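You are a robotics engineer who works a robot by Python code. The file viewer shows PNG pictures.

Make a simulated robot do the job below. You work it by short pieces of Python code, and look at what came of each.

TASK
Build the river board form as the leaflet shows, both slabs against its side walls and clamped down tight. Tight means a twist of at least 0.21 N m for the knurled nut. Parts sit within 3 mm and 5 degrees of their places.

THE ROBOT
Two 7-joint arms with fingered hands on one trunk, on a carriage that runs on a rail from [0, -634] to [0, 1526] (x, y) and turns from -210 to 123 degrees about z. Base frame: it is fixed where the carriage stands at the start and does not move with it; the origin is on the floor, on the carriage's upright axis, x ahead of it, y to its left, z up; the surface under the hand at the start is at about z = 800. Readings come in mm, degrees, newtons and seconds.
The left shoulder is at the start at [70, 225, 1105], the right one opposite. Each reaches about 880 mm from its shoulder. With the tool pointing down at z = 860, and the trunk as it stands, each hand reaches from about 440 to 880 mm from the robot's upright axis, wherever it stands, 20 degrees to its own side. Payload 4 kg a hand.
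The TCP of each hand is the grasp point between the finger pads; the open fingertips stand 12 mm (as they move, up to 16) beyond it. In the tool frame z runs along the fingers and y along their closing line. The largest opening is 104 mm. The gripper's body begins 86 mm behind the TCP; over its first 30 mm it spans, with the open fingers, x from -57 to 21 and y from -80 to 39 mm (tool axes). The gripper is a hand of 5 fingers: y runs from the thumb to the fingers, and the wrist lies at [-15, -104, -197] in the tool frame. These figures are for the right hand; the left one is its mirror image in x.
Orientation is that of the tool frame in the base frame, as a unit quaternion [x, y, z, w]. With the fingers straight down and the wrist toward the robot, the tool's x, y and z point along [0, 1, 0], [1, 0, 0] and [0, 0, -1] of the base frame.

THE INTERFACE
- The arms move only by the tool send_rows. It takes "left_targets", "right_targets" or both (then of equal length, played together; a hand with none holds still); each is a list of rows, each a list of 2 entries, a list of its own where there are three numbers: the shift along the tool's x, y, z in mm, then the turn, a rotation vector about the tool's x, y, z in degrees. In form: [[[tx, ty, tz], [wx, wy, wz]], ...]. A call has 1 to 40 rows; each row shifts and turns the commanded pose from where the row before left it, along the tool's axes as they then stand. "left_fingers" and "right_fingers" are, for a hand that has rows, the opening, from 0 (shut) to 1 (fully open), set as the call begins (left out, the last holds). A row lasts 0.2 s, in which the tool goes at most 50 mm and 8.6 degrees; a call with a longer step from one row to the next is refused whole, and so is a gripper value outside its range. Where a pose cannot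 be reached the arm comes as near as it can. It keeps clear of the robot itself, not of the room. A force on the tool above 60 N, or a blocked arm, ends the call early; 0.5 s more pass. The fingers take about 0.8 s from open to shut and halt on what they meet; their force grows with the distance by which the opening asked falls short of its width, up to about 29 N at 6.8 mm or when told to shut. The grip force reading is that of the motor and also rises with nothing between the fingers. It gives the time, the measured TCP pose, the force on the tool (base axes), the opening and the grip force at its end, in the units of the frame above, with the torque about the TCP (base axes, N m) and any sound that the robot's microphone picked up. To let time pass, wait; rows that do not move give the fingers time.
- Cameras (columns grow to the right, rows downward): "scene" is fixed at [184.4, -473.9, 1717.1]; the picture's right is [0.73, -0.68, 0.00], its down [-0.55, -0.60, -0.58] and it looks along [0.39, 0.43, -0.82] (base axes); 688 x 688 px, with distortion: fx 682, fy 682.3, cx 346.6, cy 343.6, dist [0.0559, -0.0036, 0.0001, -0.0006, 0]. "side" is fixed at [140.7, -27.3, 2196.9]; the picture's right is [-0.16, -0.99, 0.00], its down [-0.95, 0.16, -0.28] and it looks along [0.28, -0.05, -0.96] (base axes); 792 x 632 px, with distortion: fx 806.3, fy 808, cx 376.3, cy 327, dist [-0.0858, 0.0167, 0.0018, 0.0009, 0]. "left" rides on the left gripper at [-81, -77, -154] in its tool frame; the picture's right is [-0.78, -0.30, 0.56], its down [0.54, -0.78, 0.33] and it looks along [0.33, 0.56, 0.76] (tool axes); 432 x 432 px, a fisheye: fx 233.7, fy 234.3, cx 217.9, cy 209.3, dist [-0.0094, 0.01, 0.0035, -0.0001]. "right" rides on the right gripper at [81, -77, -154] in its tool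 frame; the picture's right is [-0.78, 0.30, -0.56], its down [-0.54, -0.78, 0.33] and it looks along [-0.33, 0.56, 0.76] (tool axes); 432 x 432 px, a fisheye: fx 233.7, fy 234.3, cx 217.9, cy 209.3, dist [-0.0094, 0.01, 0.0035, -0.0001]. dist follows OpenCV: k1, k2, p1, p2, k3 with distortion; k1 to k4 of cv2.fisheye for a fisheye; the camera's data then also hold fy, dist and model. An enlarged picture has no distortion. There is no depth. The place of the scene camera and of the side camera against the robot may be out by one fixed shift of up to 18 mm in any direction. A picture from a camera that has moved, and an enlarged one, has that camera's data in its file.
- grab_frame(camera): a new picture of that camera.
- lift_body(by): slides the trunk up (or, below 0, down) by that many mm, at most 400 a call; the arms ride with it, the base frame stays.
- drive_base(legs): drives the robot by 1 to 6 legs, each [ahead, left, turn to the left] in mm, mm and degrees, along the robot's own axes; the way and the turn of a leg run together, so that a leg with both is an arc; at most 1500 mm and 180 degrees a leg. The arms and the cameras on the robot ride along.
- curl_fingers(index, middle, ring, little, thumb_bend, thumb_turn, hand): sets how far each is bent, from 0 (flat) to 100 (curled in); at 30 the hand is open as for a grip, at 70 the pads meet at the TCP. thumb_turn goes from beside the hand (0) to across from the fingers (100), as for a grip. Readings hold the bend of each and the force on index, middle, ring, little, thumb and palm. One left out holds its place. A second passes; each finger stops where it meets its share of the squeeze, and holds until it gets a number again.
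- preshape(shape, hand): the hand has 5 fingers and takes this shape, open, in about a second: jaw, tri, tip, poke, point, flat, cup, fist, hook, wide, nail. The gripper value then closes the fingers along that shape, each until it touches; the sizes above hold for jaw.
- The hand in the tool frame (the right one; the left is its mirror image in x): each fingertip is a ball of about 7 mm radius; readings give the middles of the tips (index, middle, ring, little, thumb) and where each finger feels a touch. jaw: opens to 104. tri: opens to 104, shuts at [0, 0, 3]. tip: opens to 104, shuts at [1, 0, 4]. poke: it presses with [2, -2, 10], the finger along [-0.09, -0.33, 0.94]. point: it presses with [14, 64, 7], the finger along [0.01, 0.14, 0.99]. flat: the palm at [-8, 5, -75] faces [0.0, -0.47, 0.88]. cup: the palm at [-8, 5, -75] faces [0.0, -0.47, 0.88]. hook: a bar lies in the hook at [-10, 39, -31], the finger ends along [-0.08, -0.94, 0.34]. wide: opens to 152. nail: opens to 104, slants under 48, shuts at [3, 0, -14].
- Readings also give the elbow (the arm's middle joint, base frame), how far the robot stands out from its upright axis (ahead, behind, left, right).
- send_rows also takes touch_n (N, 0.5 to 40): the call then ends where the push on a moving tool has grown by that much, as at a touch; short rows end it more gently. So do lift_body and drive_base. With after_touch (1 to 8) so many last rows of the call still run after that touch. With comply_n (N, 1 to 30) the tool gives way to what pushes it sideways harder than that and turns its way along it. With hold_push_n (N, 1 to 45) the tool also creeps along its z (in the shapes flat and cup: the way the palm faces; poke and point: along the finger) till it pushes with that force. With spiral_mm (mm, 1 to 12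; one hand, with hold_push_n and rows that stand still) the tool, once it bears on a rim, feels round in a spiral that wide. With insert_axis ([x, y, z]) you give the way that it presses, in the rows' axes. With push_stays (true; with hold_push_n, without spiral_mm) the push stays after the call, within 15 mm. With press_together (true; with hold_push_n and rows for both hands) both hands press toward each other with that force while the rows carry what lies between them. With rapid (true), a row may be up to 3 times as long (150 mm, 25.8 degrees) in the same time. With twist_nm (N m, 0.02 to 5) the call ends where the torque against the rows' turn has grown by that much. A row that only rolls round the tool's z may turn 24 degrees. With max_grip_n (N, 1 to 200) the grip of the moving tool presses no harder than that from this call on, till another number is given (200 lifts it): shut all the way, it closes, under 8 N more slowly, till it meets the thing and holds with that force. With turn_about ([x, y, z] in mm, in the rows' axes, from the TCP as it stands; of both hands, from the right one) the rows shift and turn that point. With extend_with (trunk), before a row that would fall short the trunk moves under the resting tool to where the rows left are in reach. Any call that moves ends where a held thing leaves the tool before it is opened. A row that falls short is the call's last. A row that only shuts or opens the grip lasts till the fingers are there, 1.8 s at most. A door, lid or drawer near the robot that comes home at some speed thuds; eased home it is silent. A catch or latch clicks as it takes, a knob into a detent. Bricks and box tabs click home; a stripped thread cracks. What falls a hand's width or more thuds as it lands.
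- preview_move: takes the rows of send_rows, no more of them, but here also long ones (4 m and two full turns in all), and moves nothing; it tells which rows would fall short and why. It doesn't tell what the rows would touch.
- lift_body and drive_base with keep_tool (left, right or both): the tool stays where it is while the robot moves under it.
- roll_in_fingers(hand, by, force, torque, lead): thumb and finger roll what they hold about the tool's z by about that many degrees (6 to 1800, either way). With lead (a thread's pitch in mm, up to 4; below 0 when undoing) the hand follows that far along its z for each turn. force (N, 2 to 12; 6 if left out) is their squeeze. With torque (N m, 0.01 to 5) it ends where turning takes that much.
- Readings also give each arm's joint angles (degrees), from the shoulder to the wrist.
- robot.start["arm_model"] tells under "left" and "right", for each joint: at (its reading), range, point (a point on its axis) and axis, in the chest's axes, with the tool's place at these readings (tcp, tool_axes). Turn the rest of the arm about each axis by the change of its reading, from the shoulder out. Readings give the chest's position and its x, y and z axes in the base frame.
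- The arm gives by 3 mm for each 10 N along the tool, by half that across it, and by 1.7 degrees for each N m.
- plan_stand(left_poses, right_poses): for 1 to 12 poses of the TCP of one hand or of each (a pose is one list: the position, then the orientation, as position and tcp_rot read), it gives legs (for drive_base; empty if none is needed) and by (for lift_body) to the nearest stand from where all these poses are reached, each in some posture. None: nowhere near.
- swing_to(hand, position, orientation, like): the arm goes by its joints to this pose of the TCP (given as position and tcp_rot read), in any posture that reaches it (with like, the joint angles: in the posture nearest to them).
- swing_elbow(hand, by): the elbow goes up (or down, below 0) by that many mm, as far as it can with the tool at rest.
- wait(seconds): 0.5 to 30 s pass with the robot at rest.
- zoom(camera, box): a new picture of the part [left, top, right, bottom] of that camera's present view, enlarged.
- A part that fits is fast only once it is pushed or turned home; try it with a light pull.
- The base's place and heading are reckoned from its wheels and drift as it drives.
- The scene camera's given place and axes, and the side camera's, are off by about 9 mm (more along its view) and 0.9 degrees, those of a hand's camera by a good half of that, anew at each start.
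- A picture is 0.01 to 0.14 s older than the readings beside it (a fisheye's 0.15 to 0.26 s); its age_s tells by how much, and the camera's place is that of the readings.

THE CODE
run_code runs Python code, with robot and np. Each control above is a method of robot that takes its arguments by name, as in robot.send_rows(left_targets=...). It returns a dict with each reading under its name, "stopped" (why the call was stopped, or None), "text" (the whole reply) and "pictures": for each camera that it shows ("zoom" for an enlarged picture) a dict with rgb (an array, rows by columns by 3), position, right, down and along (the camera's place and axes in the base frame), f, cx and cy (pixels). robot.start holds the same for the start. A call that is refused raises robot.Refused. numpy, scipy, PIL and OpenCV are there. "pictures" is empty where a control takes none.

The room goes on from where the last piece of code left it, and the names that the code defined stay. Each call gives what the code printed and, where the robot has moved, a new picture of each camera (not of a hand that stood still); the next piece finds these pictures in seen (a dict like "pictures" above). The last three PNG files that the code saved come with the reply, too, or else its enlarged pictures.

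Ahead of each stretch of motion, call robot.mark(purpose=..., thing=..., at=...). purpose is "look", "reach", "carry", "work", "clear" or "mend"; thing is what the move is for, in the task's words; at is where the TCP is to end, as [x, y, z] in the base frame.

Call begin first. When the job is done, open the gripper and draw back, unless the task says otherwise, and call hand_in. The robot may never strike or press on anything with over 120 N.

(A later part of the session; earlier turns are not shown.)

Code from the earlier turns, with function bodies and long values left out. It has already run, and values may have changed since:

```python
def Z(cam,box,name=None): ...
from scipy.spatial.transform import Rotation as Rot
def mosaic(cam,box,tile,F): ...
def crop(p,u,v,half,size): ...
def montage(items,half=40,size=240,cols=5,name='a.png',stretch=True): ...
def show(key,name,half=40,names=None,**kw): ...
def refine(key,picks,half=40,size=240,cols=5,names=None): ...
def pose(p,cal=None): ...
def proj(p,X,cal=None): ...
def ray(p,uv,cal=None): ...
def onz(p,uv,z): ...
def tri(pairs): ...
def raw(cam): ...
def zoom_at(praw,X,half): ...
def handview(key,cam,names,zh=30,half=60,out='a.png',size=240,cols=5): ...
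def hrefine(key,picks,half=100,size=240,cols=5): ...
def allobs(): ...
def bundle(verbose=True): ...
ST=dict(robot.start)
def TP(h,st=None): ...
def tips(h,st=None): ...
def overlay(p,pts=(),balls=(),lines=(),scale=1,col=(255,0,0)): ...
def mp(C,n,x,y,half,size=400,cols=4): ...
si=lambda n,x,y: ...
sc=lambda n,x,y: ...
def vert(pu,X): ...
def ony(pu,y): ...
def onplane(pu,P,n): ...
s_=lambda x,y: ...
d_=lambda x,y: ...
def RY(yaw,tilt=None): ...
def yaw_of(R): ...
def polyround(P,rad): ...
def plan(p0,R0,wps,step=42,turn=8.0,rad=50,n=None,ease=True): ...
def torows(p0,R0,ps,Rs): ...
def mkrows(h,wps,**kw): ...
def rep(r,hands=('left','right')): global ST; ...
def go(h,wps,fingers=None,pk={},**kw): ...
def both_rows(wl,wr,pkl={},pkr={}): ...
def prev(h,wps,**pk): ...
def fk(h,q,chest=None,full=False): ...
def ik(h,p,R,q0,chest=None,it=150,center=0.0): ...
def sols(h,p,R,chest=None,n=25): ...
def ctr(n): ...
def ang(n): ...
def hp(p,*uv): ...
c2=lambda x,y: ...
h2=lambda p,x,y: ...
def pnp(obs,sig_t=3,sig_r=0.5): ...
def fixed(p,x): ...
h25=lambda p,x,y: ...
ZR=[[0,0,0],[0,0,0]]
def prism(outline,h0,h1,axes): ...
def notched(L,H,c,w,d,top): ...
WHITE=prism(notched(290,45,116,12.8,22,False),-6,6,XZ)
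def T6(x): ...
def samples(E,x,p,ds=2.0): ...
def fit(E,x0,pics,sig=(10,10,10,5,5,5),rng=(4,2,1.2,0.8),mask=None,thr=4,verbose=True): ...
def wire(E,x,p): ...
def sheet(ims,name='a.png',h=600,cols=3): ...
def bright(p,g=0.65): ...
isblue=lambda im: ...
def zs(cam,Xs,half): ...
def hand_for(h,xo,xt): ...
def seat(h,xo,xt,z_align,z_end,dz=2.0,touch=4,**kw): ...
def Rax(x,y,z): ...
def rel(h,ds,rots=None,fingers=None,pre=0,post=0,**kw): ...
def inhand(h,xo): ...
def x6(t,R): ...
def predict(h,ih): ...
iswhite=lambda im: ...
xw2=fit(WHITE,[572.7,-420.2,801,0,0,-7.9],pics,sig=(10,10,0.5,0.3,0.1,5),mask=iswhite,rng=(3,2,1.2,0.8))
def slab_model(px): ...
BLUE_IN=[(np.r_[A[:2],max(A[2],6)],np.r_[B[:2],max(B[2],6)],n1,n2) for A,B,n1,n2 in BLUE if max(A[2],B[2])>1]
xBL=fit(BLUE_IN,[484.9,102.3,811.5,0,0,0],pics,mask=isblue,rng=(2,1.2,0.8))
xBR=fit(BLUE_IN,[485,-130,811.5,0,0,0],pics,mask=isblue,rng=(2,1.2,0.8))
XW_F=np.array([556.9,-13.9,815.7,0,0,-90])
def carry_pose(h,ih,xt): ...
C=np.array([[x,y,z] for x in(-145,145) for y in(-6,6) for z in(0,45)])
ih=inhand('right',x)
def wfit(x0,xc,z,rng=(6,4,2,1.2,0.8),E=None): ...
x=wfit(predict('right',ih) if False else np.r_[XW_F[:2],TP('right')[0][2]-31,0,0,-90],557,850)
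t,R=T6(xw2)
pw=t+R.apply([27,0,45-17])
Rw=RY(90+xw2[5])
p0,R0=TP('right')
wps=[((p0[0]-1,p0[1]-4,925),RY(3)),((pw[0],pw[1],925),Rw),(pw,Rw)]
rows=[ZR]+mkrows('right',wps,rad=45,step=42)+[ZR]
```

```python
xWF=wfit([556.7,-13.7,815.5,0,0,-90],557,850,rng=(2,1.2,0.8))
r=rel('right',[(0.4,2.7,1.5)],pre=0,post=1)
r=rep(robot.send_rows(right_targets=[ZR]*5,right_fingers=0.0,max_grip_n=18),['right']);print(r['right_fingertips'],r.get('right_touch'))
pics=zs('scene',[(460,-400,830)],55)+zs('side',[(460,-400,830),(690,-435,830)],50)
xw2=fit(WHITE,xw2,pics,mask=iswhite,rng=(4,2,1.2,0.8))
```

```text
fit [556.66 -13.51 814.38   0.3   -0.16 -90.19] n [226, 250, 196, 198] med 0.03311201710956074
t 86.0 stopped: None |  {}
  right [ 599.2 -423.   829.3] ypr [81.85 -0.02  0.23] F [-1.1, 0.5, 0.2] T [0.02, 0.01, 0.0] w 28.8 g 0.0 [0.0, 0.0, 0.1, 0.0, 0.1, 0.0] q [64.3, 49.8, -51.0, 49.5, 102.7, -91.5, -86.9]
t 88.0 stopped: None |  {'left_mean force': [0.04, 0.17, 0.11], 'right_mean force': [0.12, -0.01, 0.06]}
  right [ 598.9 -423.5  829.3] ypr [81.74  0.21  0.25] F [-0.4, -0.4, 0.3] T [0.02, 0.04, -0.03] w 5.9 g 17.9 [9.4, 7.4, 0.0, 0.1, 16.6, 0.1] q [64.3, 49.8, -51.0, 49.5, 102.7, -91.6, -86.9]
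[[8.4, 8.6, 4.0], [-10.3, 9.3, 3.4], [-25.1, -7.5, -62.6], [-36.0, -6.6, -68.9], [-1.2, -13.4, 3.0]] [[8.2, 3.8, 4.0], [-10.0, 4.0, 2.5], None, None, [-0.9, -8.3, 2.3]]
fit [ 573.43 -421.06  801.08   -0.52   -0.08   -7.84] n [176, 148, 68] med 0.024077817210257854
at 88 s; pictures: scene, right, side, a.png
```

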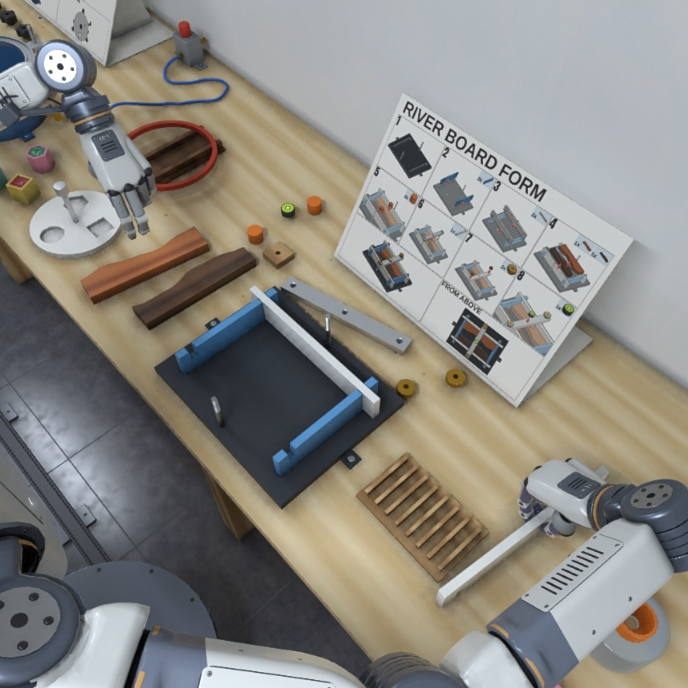

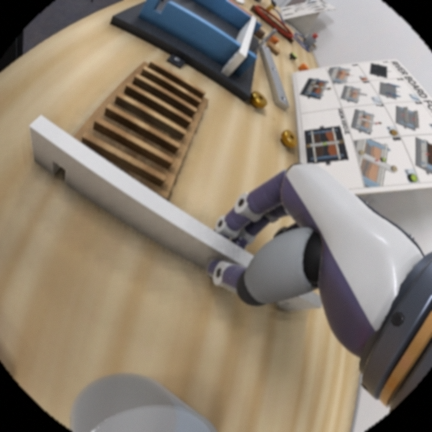

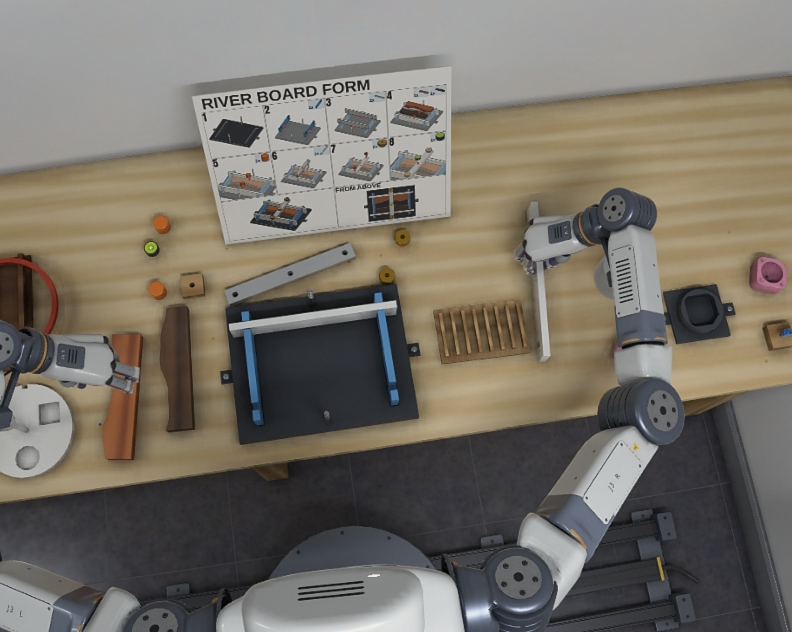

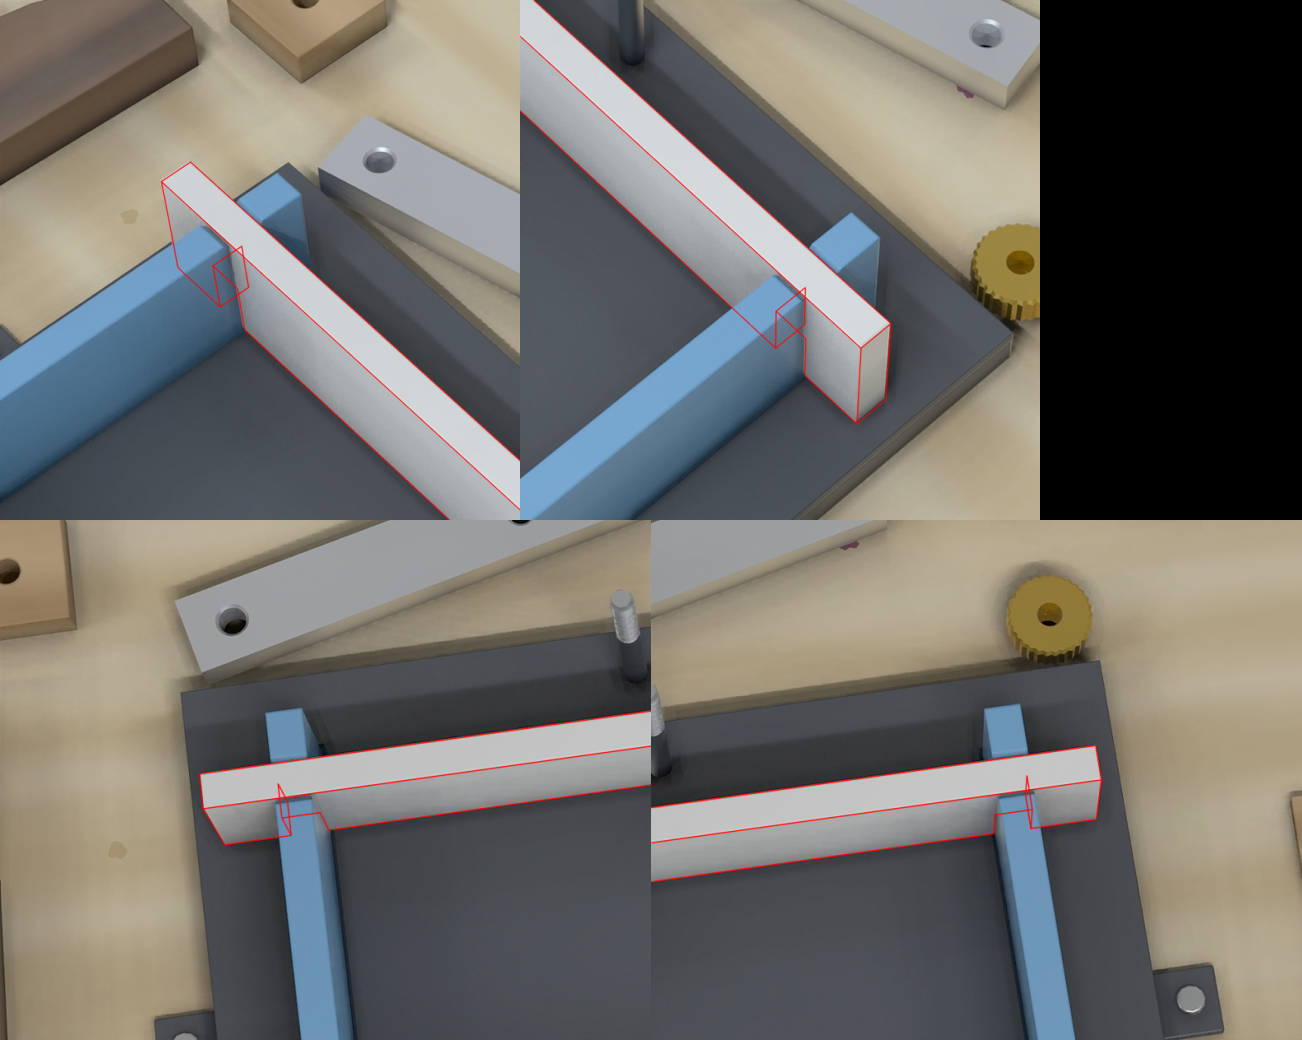

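```python
ih=inhand('right',xw2);p0,R0=TP('right');print(ih[0])
def droop(ih,deg,roll=0):
    D=Rot.from_rotvec(np.radians([roll,-deg,0]));c=np.array([0,0,3.]);return c+D.apply(ih[0]-c)+[0,0,1],D*ih[1]
ih2=droop(ih,3.8)
XW_N=np.array([412.9,-13.6,815.2,0,0,-90.1])
pt,Rt=carry_pose('right',ih2,XW_N+[0,0,58,0,0,0]);print(pt,yaw_of(Rt))
tl=Rot.from_rotvec([0,np.radians(3),0])
a,b=plan(p0,R0,[(p0+[0,0,18],R0*tl)],n=3,ease=False)
ps,Rs=plan(a[-1],b[-1],[((p0[0]-5,p0[1]+5,945),R0*tl),((pt[0]+6,pt[1]-8,945),Rt),(pt,Rt)],rad=45,step=34,turn=7)
rows=torows(p0,R0,np.vstack([a,ps]),Rot.concatenate([b,Rs]))+[ZR]
print(len(rows),robot.preview_move(right_targets=rows)['text'])
for p,R in list(zip(ps,Rs))[::2]:
    W=p+R.apply(ih2[0]+ih2[1].apply(C));print(p.round(),W[0].round(),W[4].round())
robot.mark(purpose='carry',thing='second white side wall',at=[pt[0],pt[1],843])
r=rep(robot.send_rows(right_targets=rows),['right']);print(r.get('right_touch'))
```

```text
[25.43 -1.35 28.33]
[413.64 -39.48 902.38] [-0.47 -0.77  4.12]
23 every row is in reach
right fingertips at the last pose, as now bent (base frame): [[422.0, -31.0, 898.0], [421.0, -49.0, 897.0], [404.0, -68.0, 962.0], [403.0, -80.0, 967.0], [400.0, -40.0, 898.0]]
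[ 598. -423.  857.] [ 429. -407.  825.] [ 716. -446.  830.]
[ 595. -419.  913.] [ 425. -403.  882.] [ 712. -442.  886.]
[ 579. -387.  944.] [ 412. -351.  913.] [ 693. -423.  917.]
[ 552. -329.  945.] [ 398. -256.  914.] [ 654. -391.  917.]
[ 524. -269.  945.] [ 390. -162.  914.] [ 609. -352.  917.]
[ 495. -209.  945.] [390. -74. 914.] [ 559. -310.  917.]
[ 467. -149.  945.] [396.   7. 915.] [ 506. -261.  916.]
[439. -89. 945.] [406.  79. 915.] [ 451. -207.  916.]
[421. -52. 932.] [415. 119. 902.] [ 414. -171.  902.]
[414. -39. 902.] [407. 131. 873.] [ 407. -159.  873.]
t 92.9 stopped: None |  {}
  right [412.8 -38.3 902.6] ypr [ 0.04 -1.05  3.97] F [-0.2, -0.3, -0.7] T [-0.03, 0.0, -0.02] w 5.9 g 18.1 [8.8, 7.7, 0.1, 0.0, 16.6, 0.1] q [77.9, 29.6, -80.8, 136.2, 46.2, -104.1, 98.4]
[[8.4, 3.1, 4.3], [-9.8, 4.6, 3.6], None, None, [-1.4, -8.6, 2.1]]
at 93 s; pictures: scene, right, side
```

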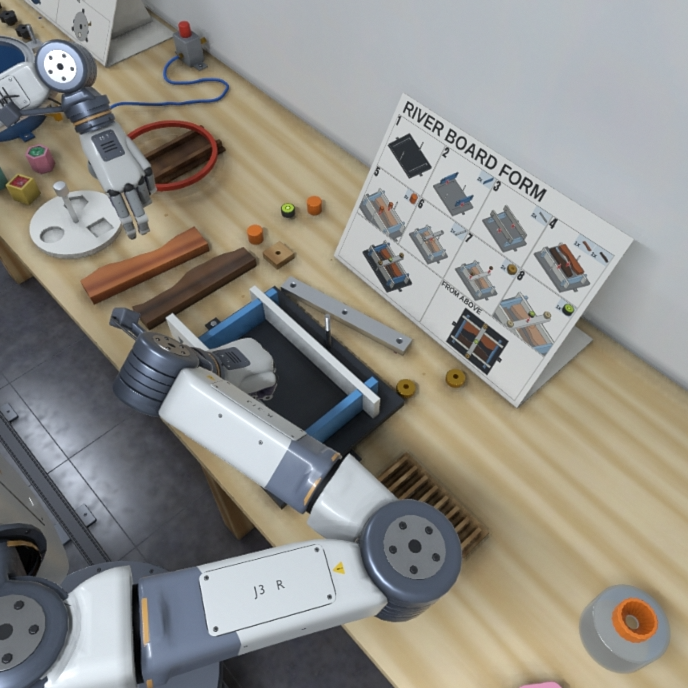

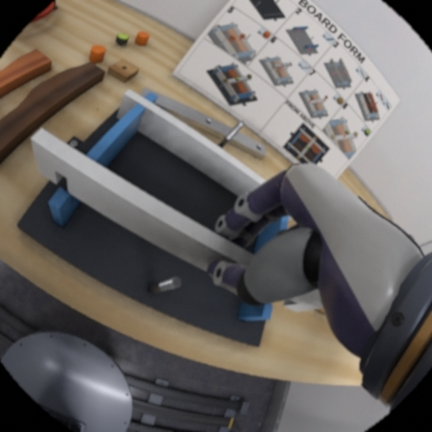

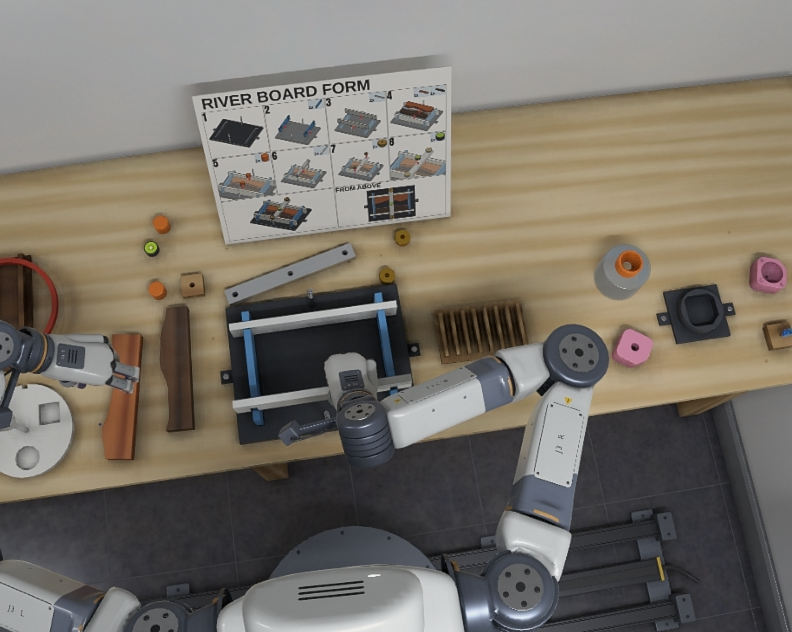

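```python
xp=predict('right',ih2);print(xp)
x=wfit(xp,413,880)
```

```text
[412.   -12.51 873.34   0.32  -0.16 -89.62]
fit [411.26 -13.31 870.15  -0.3   -0.6  -89.8 ] n [159, 53, 261, 80] med 0.07368867661539913
at 93 s; pictures: a.png
```

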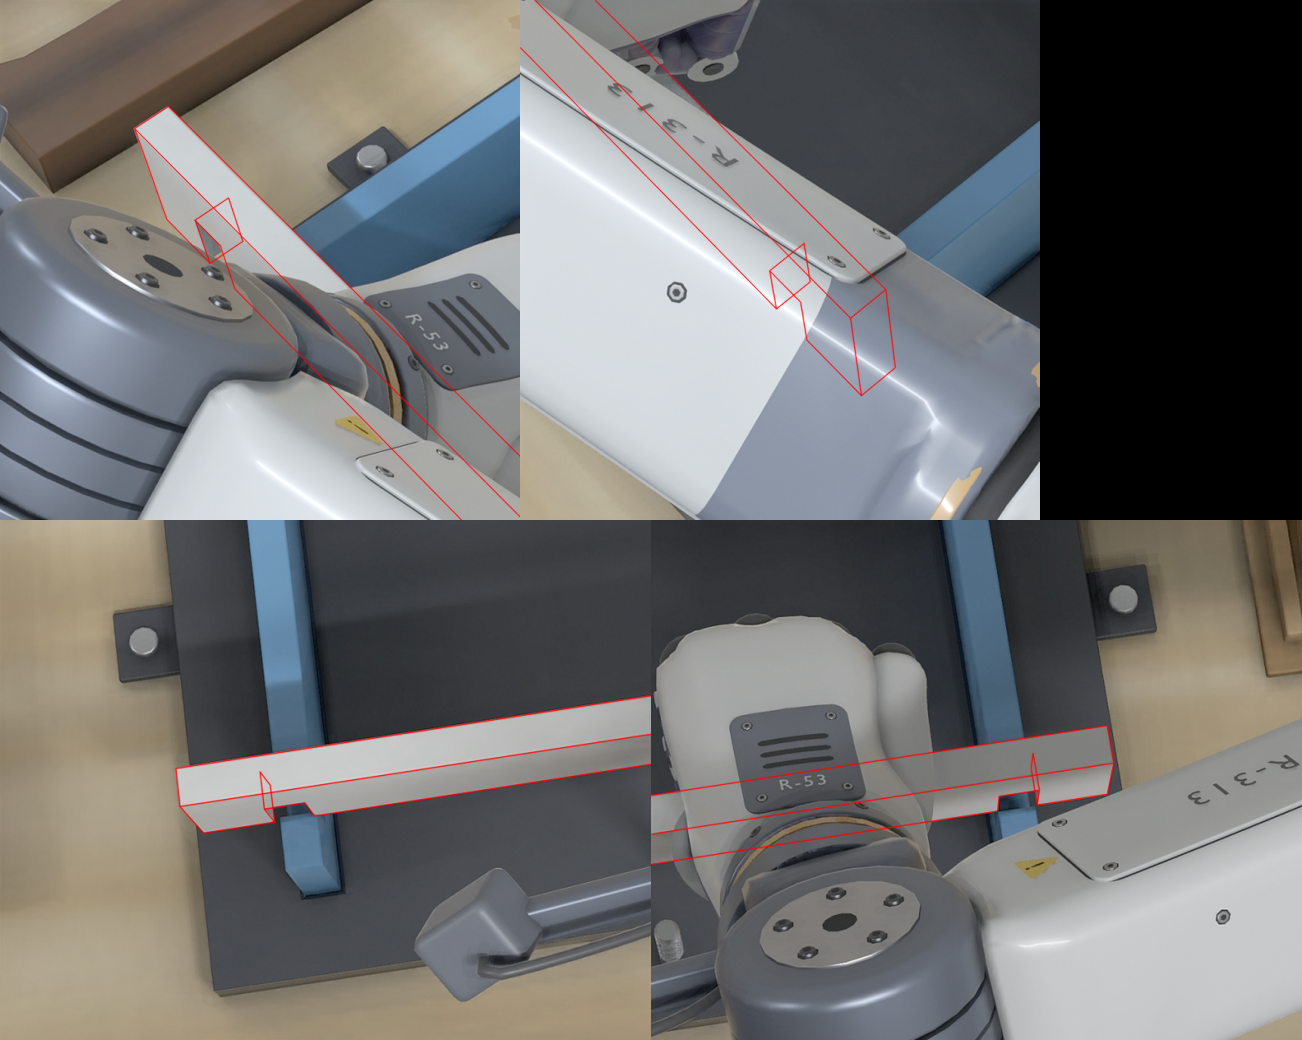

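```python
r=seat('right',x,XW_N+[0,0,0,0,0.5,0],866,846,dz=4,touch=3)
x=wfit(np.r_[XW_N[:2],845,0,0,-90],413,860)
```

```text
t 94.6 stopped: None |  {}
  right [413.4 -41.3 876.9] ypr [-0.51 -1.32  4.86] F [0.1, 0.7, -1.5] T [-0.06, 0.01, 0.01] w 5.9 g 17.5 [8.9, 7.7, 0.0, 0.1, 16.6, 0.1] q [74.7, 31.3, -84.5, 136.3, 40.2, -100.9, 99.3]
fit [412.41 -14.96 845.46  -0.09   0.72 -90.3 ] n [169, 45, 235, 71] med 0.10286871161636216
at 95 s; pictures: scene, right, side, a.png
```

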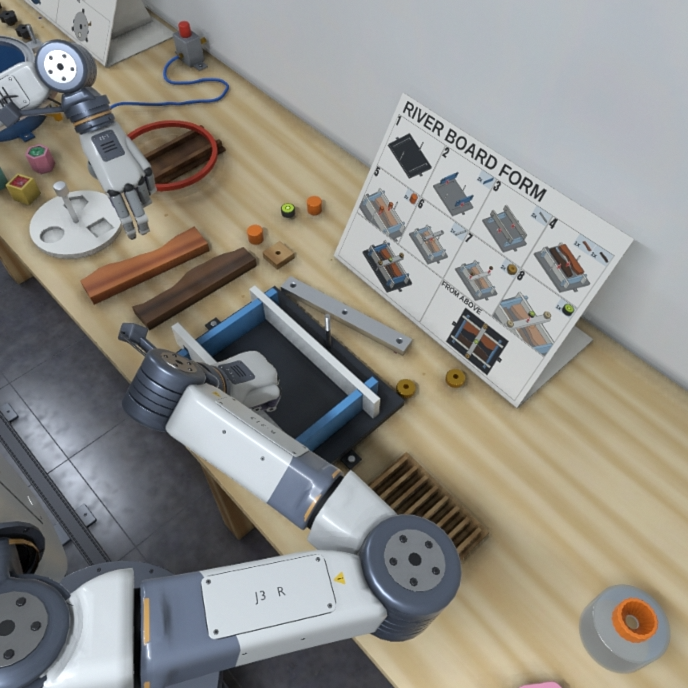

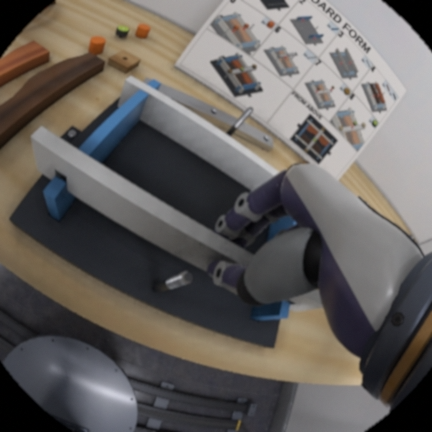

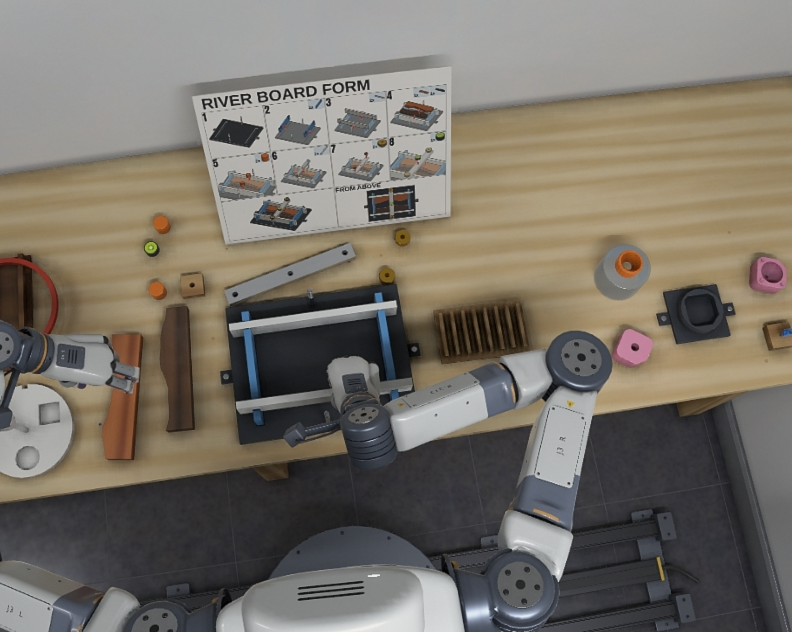

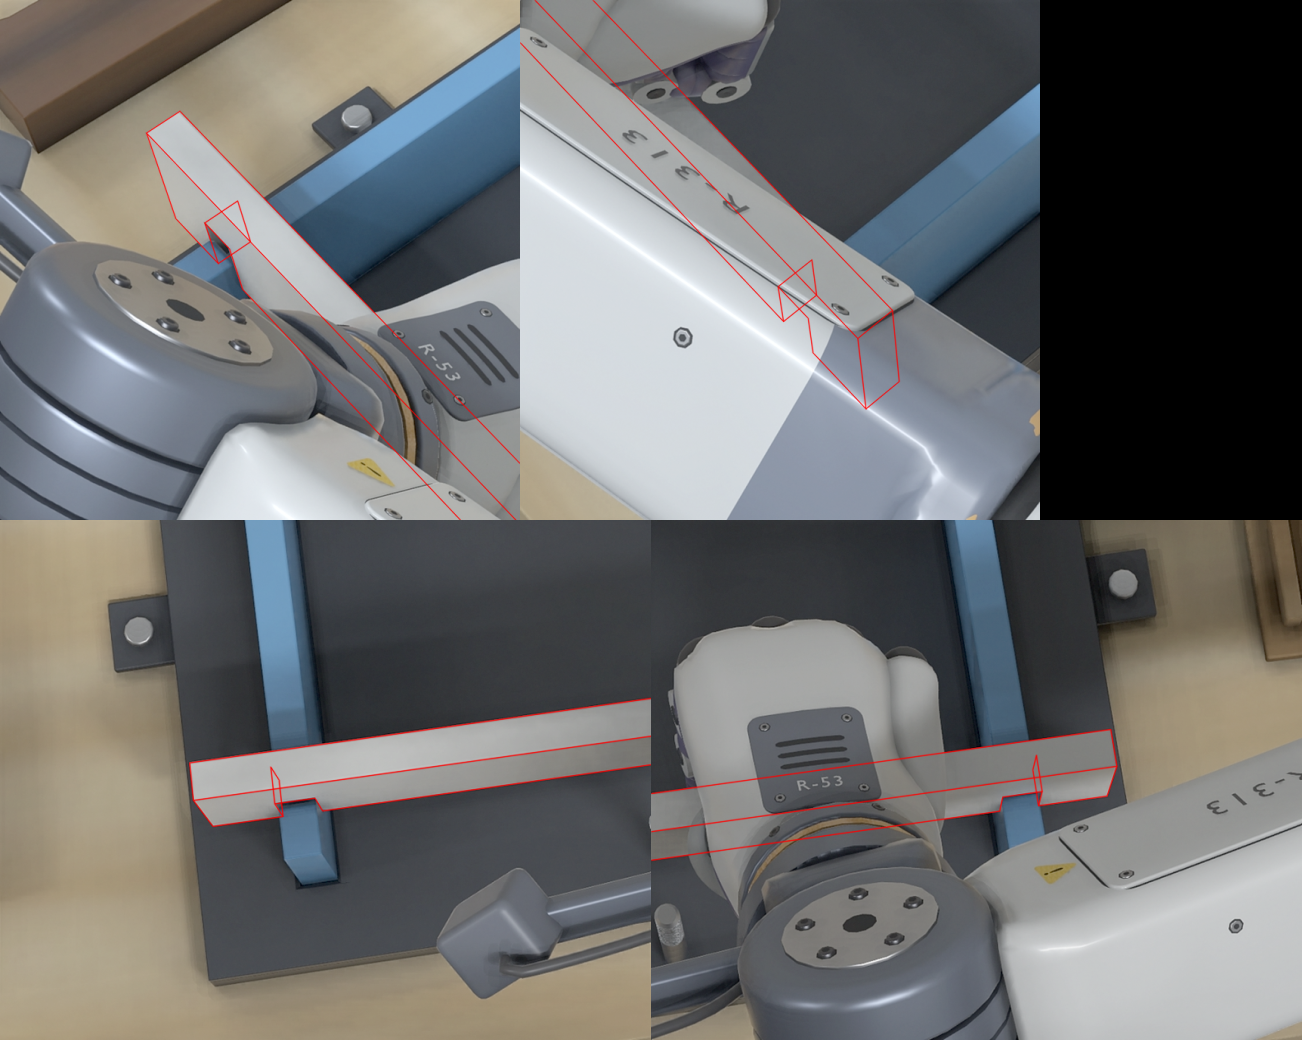

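```python
r=seat('right',x,XW_N+[0,0,0,0,0.4,0],844.5,811.5,dz=3,touch=5);print(r.get('right_touch'))
x=wfit(np.r_[XW_N[:2],TP('right')[0][2]-31,0,0,-90],413,850)
```

```text
t 96.9 stopped: stopped in row 9 (right hand): the force on the tool changed by as much as was asked; the commanded pose now lies on the row's line, as far along as the tool got |  {}
  right [414.9 -37.5 859.9] ypr [-0.52 -1.24  4.78] F [-0.6, 0.9, 0.4] T [-0.12, 0.01, -0.06] w 5.3 g 18.5 [10.7, 8.1, 0.0, 0.0, 19.1, 0.1] q [72.8, 31.0, -86.2, 135.3, 37.2, -100.0, 99.4]
[[10.5, 4.2, 4.4], [-9.0, 4.7, 3.2], None, None, [-0.4, -8.4, 2.9]]
fit [413.04 -13.98 826.02  -0.25  -4.41 -90.07] n [129, 56, 173, 40] med 0.07288603748284772
at 97 s; pictures: scene, right, side, a.png
```

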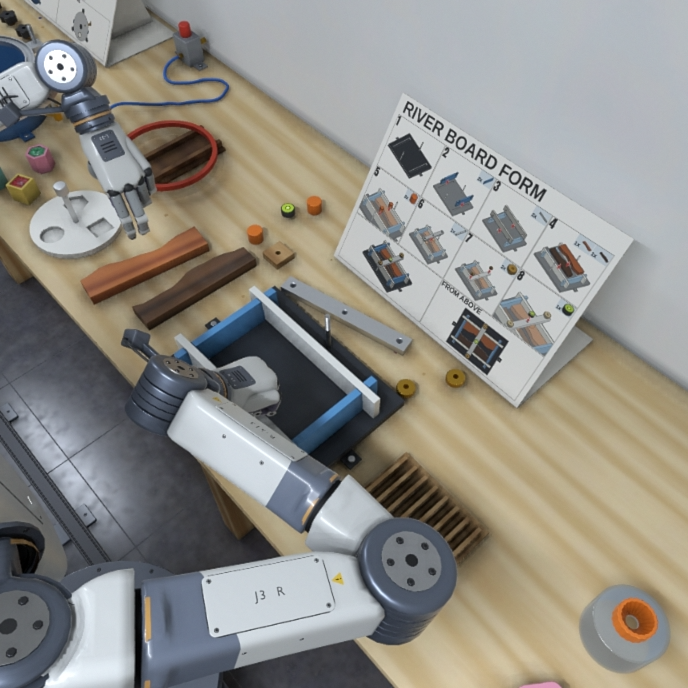

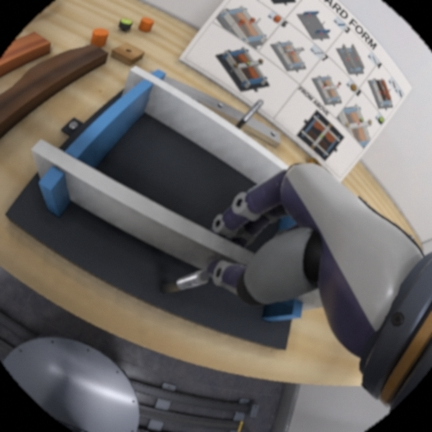

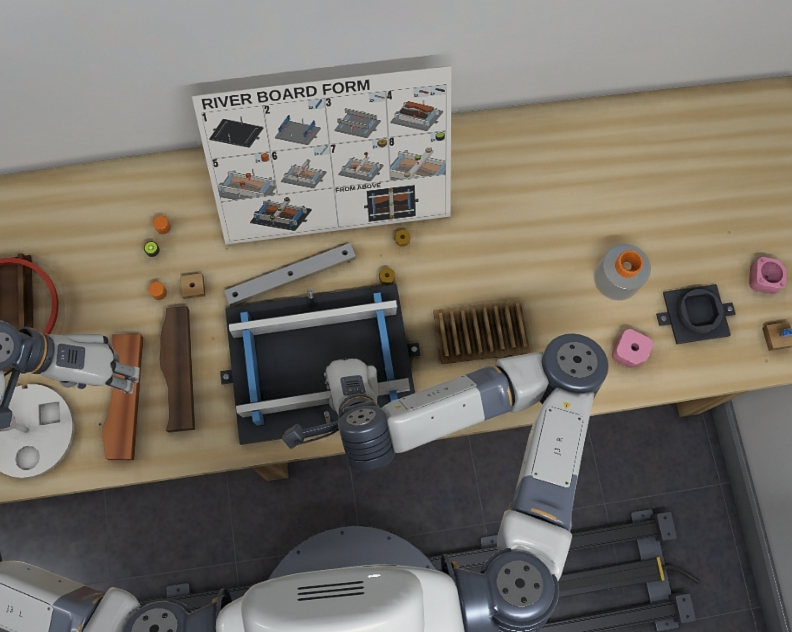

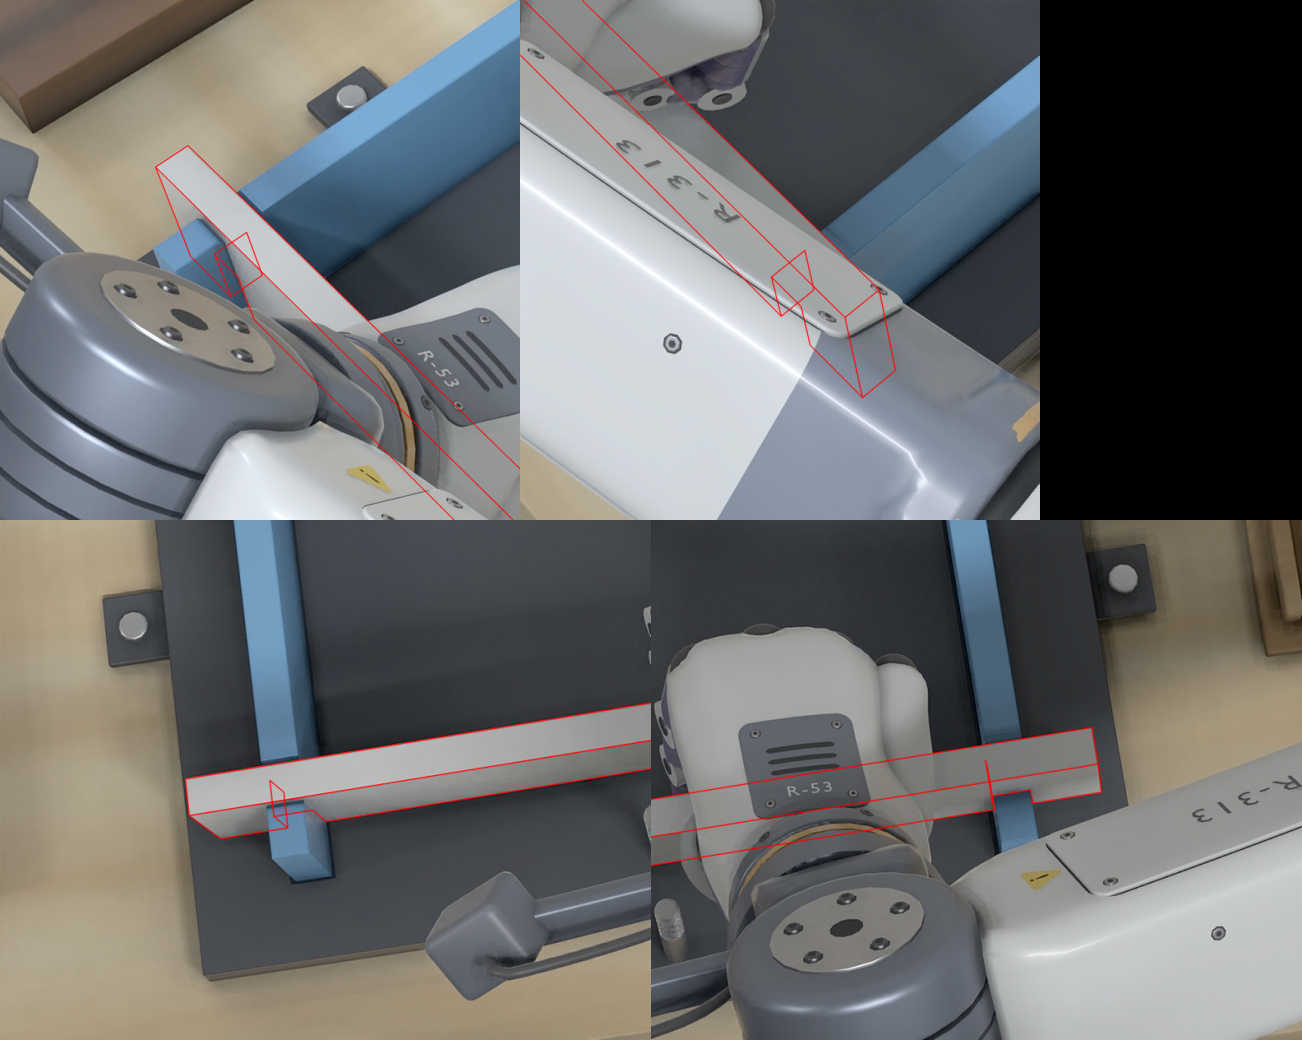

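```python
pics=zs('scene',[(450,102,845),(520,102,845)],50)+zs('side',[(440,102,845),(540,102,845)],50)
xBL2=fit(BLUE_IN,xBL,pics,mask=isblue,rng=(3,2,1.2,0.8))
pics=zs('scene',[(470,-130,845),(540,-130,845)],55)+zs('side',[(440,-130,845),(540,-130,845)],50)
xBR2=fit(BLUE_IN,xBR,pics,mask=isblue,rng=(3,2,1.2,0.8))
pp=zs('side',[(413,-130,845)],22)+zs('left',[(413,-130,845)],18)+zs('right',[(405,-130,845)],30)+zs('right',[(405,102,845)],30)
sheet([bright(p)['rgb'] for p in pp],cols=2,h=560)
```

```text
fit [484.25 101.6  811.32  -2.3    0.1    0.14] n [158, 168, 173, 145] med 0.06455361411432223
fit [ 484.73 -130.13  811.76   -2.55   -0.17    0.02] n [149, 163, 114, 126] med 0.01191269556149415
at 97 s; pictures: a.png
```

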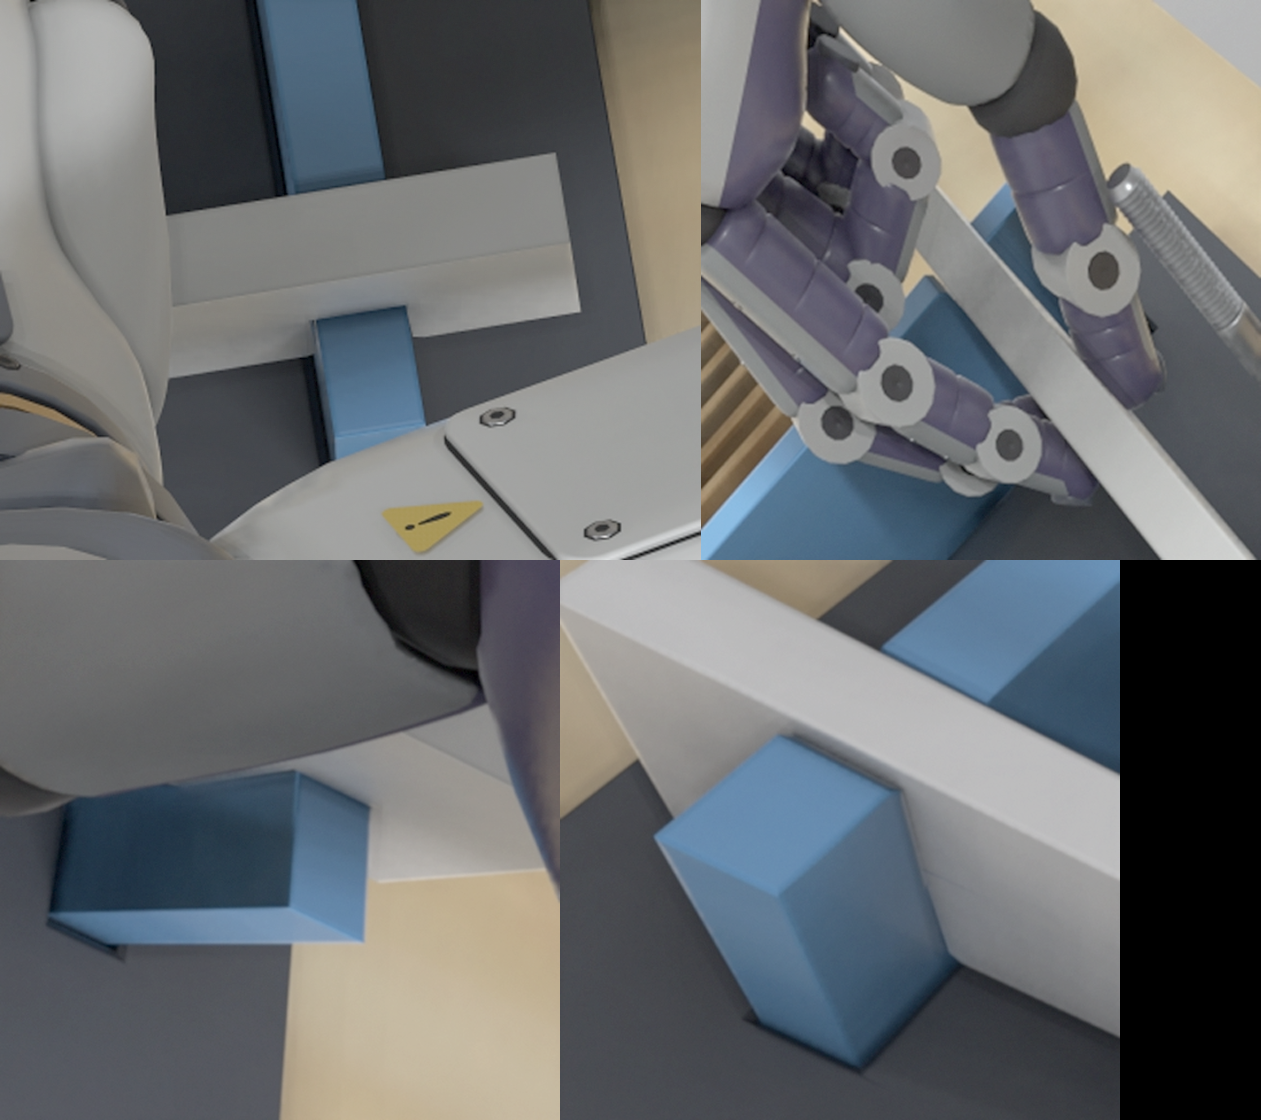

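```python
p0,R0=TP('right')
ds=[(-0.5,-2.5,0),(-0.8,-3.3,-2.5),(-0.8,-3.6,-5),(-0.8,-3.8,-7.5),(-0.8,-4,-10),(-0.8,-4,-12.5),(-0.8,-4,-15)]
rots=[R0*Rot.from_rotvec([0,np.radians(a),0]) for a in(0.3,0.7,1.1,1.4,1.7,2,2)]
robot.mark(purpose='work',thing='second white side wall',at=[414,-41.5,846])
r=rel('right',ds,rots=rots,touch_n=7)
x=wfit(np.r_[XW_N[:2],TP('right')[0][2]-31,0,-1,-90],413,850,rng=(8,6,4,2,1.2,0.8))
```

```text
t 98.1 stopped: stopped in row 4 (right hand): the force on the tool changed by as much as was asked; the commanded pose now lies on the row's line, as far along as the tool got |  {}
  right [414.3 -38.9 861.2] ypr [-0.25 -1.39  5.92] F [1.3, 5.3, -0.3] T [-0.07, 0.01, -0.03] w 5.4 g 18.1 [11.3, 7.9, 0.1, 0.0, 18.5, 0.1] q [72.3, 32.1, -85.9, 136.1, 36.5, -98.8, 99.3]
fit [412.72 -14.18 827.24  -0.14  -4.95 -90.25] n [149, 67, 173, 35] med 0.1169520965727821
at 98 s; pictures: scene, side, a.png
```

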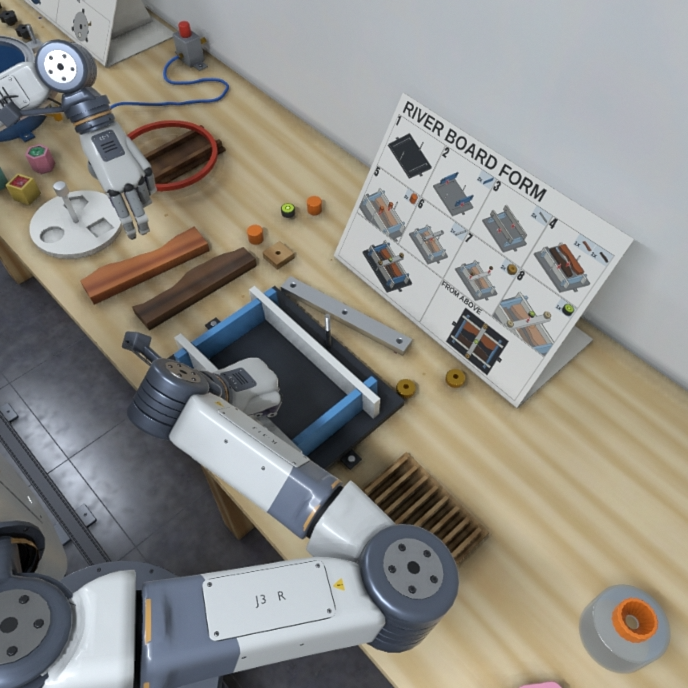

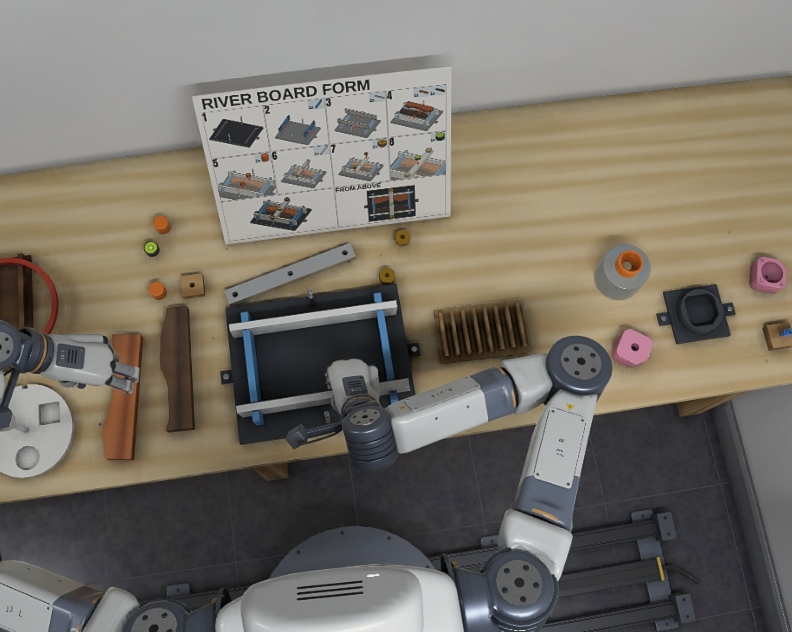

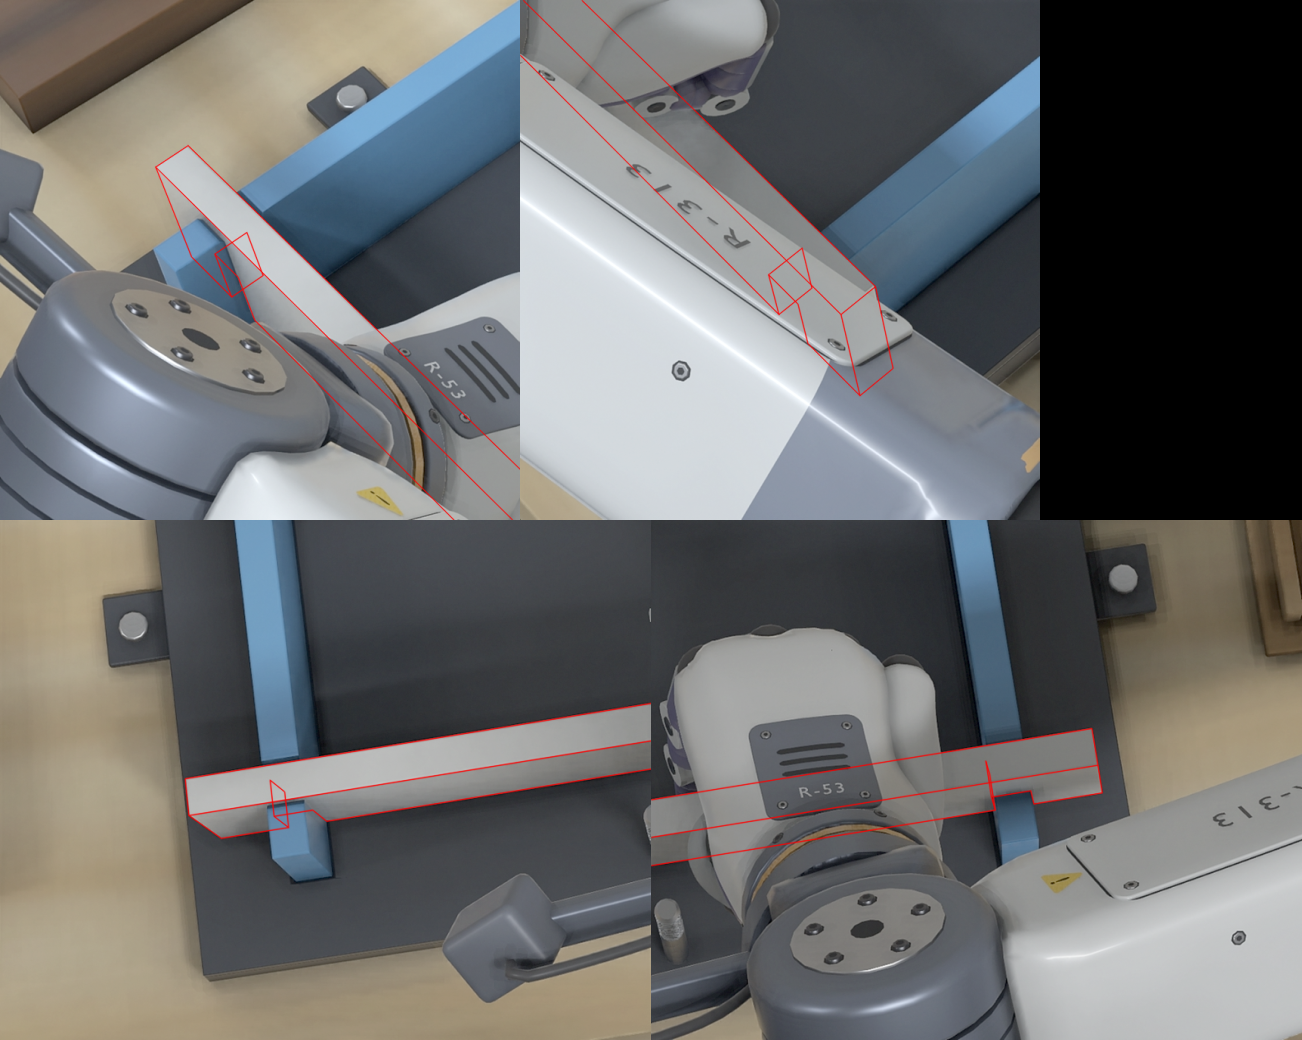

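```python
p0,R0=TP('right');ps=[];Rs=[]
for f in (0.2,0.4,0.6,0.8,1.0):
    pit=x[4]*(1-f);xt=np.array([413,-13.9+(x[1]+13.9)*(1-f),837.5+116*np.sin(np.radians(pit)),0,pit,-90.1])
    p,R=hand_for('right',x,xt);ps.append(p+[0,0.6,0]);Rs.append(R*Rot.from_rotvec([0,np.radians(1.0*min(1,f*2)),0]))
print(np.array(ps)-p0)
robot.mark(purpose='mend',thing='second white side wall',at=ps[-1].tolist())
r=rep(robot.send_rows(right_targets=torows(p0,R0,ps,Rs)+[ZR],touch_n=9),['right'])
x=wfit([413,-13.9,836,0,-1,-90],413,850,rng=(8,6,4,2,1.2,0.8))
def blues():
    pics=zs('scene',[(450,102,845),(520,102,845)],50)+zs('side',[(440,102,845),(540,102,845)],50)
    a=fit(BLUE_IN,xBL,pics,mask=isblue,rng=(3,2,1.2,0.8))
    pics=zs('scene',[(470,-130,845),(540,-130,845)],55)+zs('side',[(440,-130,845),(540,-130,845)],50)
    b=fit(BLUE_IN,xBR,pics,mask=isblue,rng=(3,2,1.2,0.8));return a,b
xBL2,xBR2=blues()
```

```text
[[ 0.27  0.08  1.81]
 [ 0.27 -0.44  3.37]
 [ 0.27 -0.95  4.92]
 [ 0.27 -1.46  6.47]
 [ 0.27 -1.95  8.  ]]
t 99.7 stopped: None |  {}
  right [413.5 -43.8 867.9] ypr [-0.25 -1.49 11.68] F [1.7, 1.1, -0.5] T [-0.07, -0.01, -0.02] w 5.6 g 18.0 [11.0, 7.9, 0.0, 0.0, 17.9, 0.0] q [70.6, 36.9, -83.4, 138.5, 35.9, -93.4, 100.0]
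fit [412.01 -15.79 837.43  -0.73  -0.31 -90.19] n [192, 86, 218, 45] med 0.1186577031497922
fit [482.78 101.75 813.43   2.43   1.25   0.26] n [186, 166, 168, 152] med 0.020686139048189972
fit [ 484.55 -129.71  811.89    2.56   -0.01    0.13] n [139, 160, 144, 149] med 0.008389053883474606
at 100 s; pictures: scene, right, side, a.png
```

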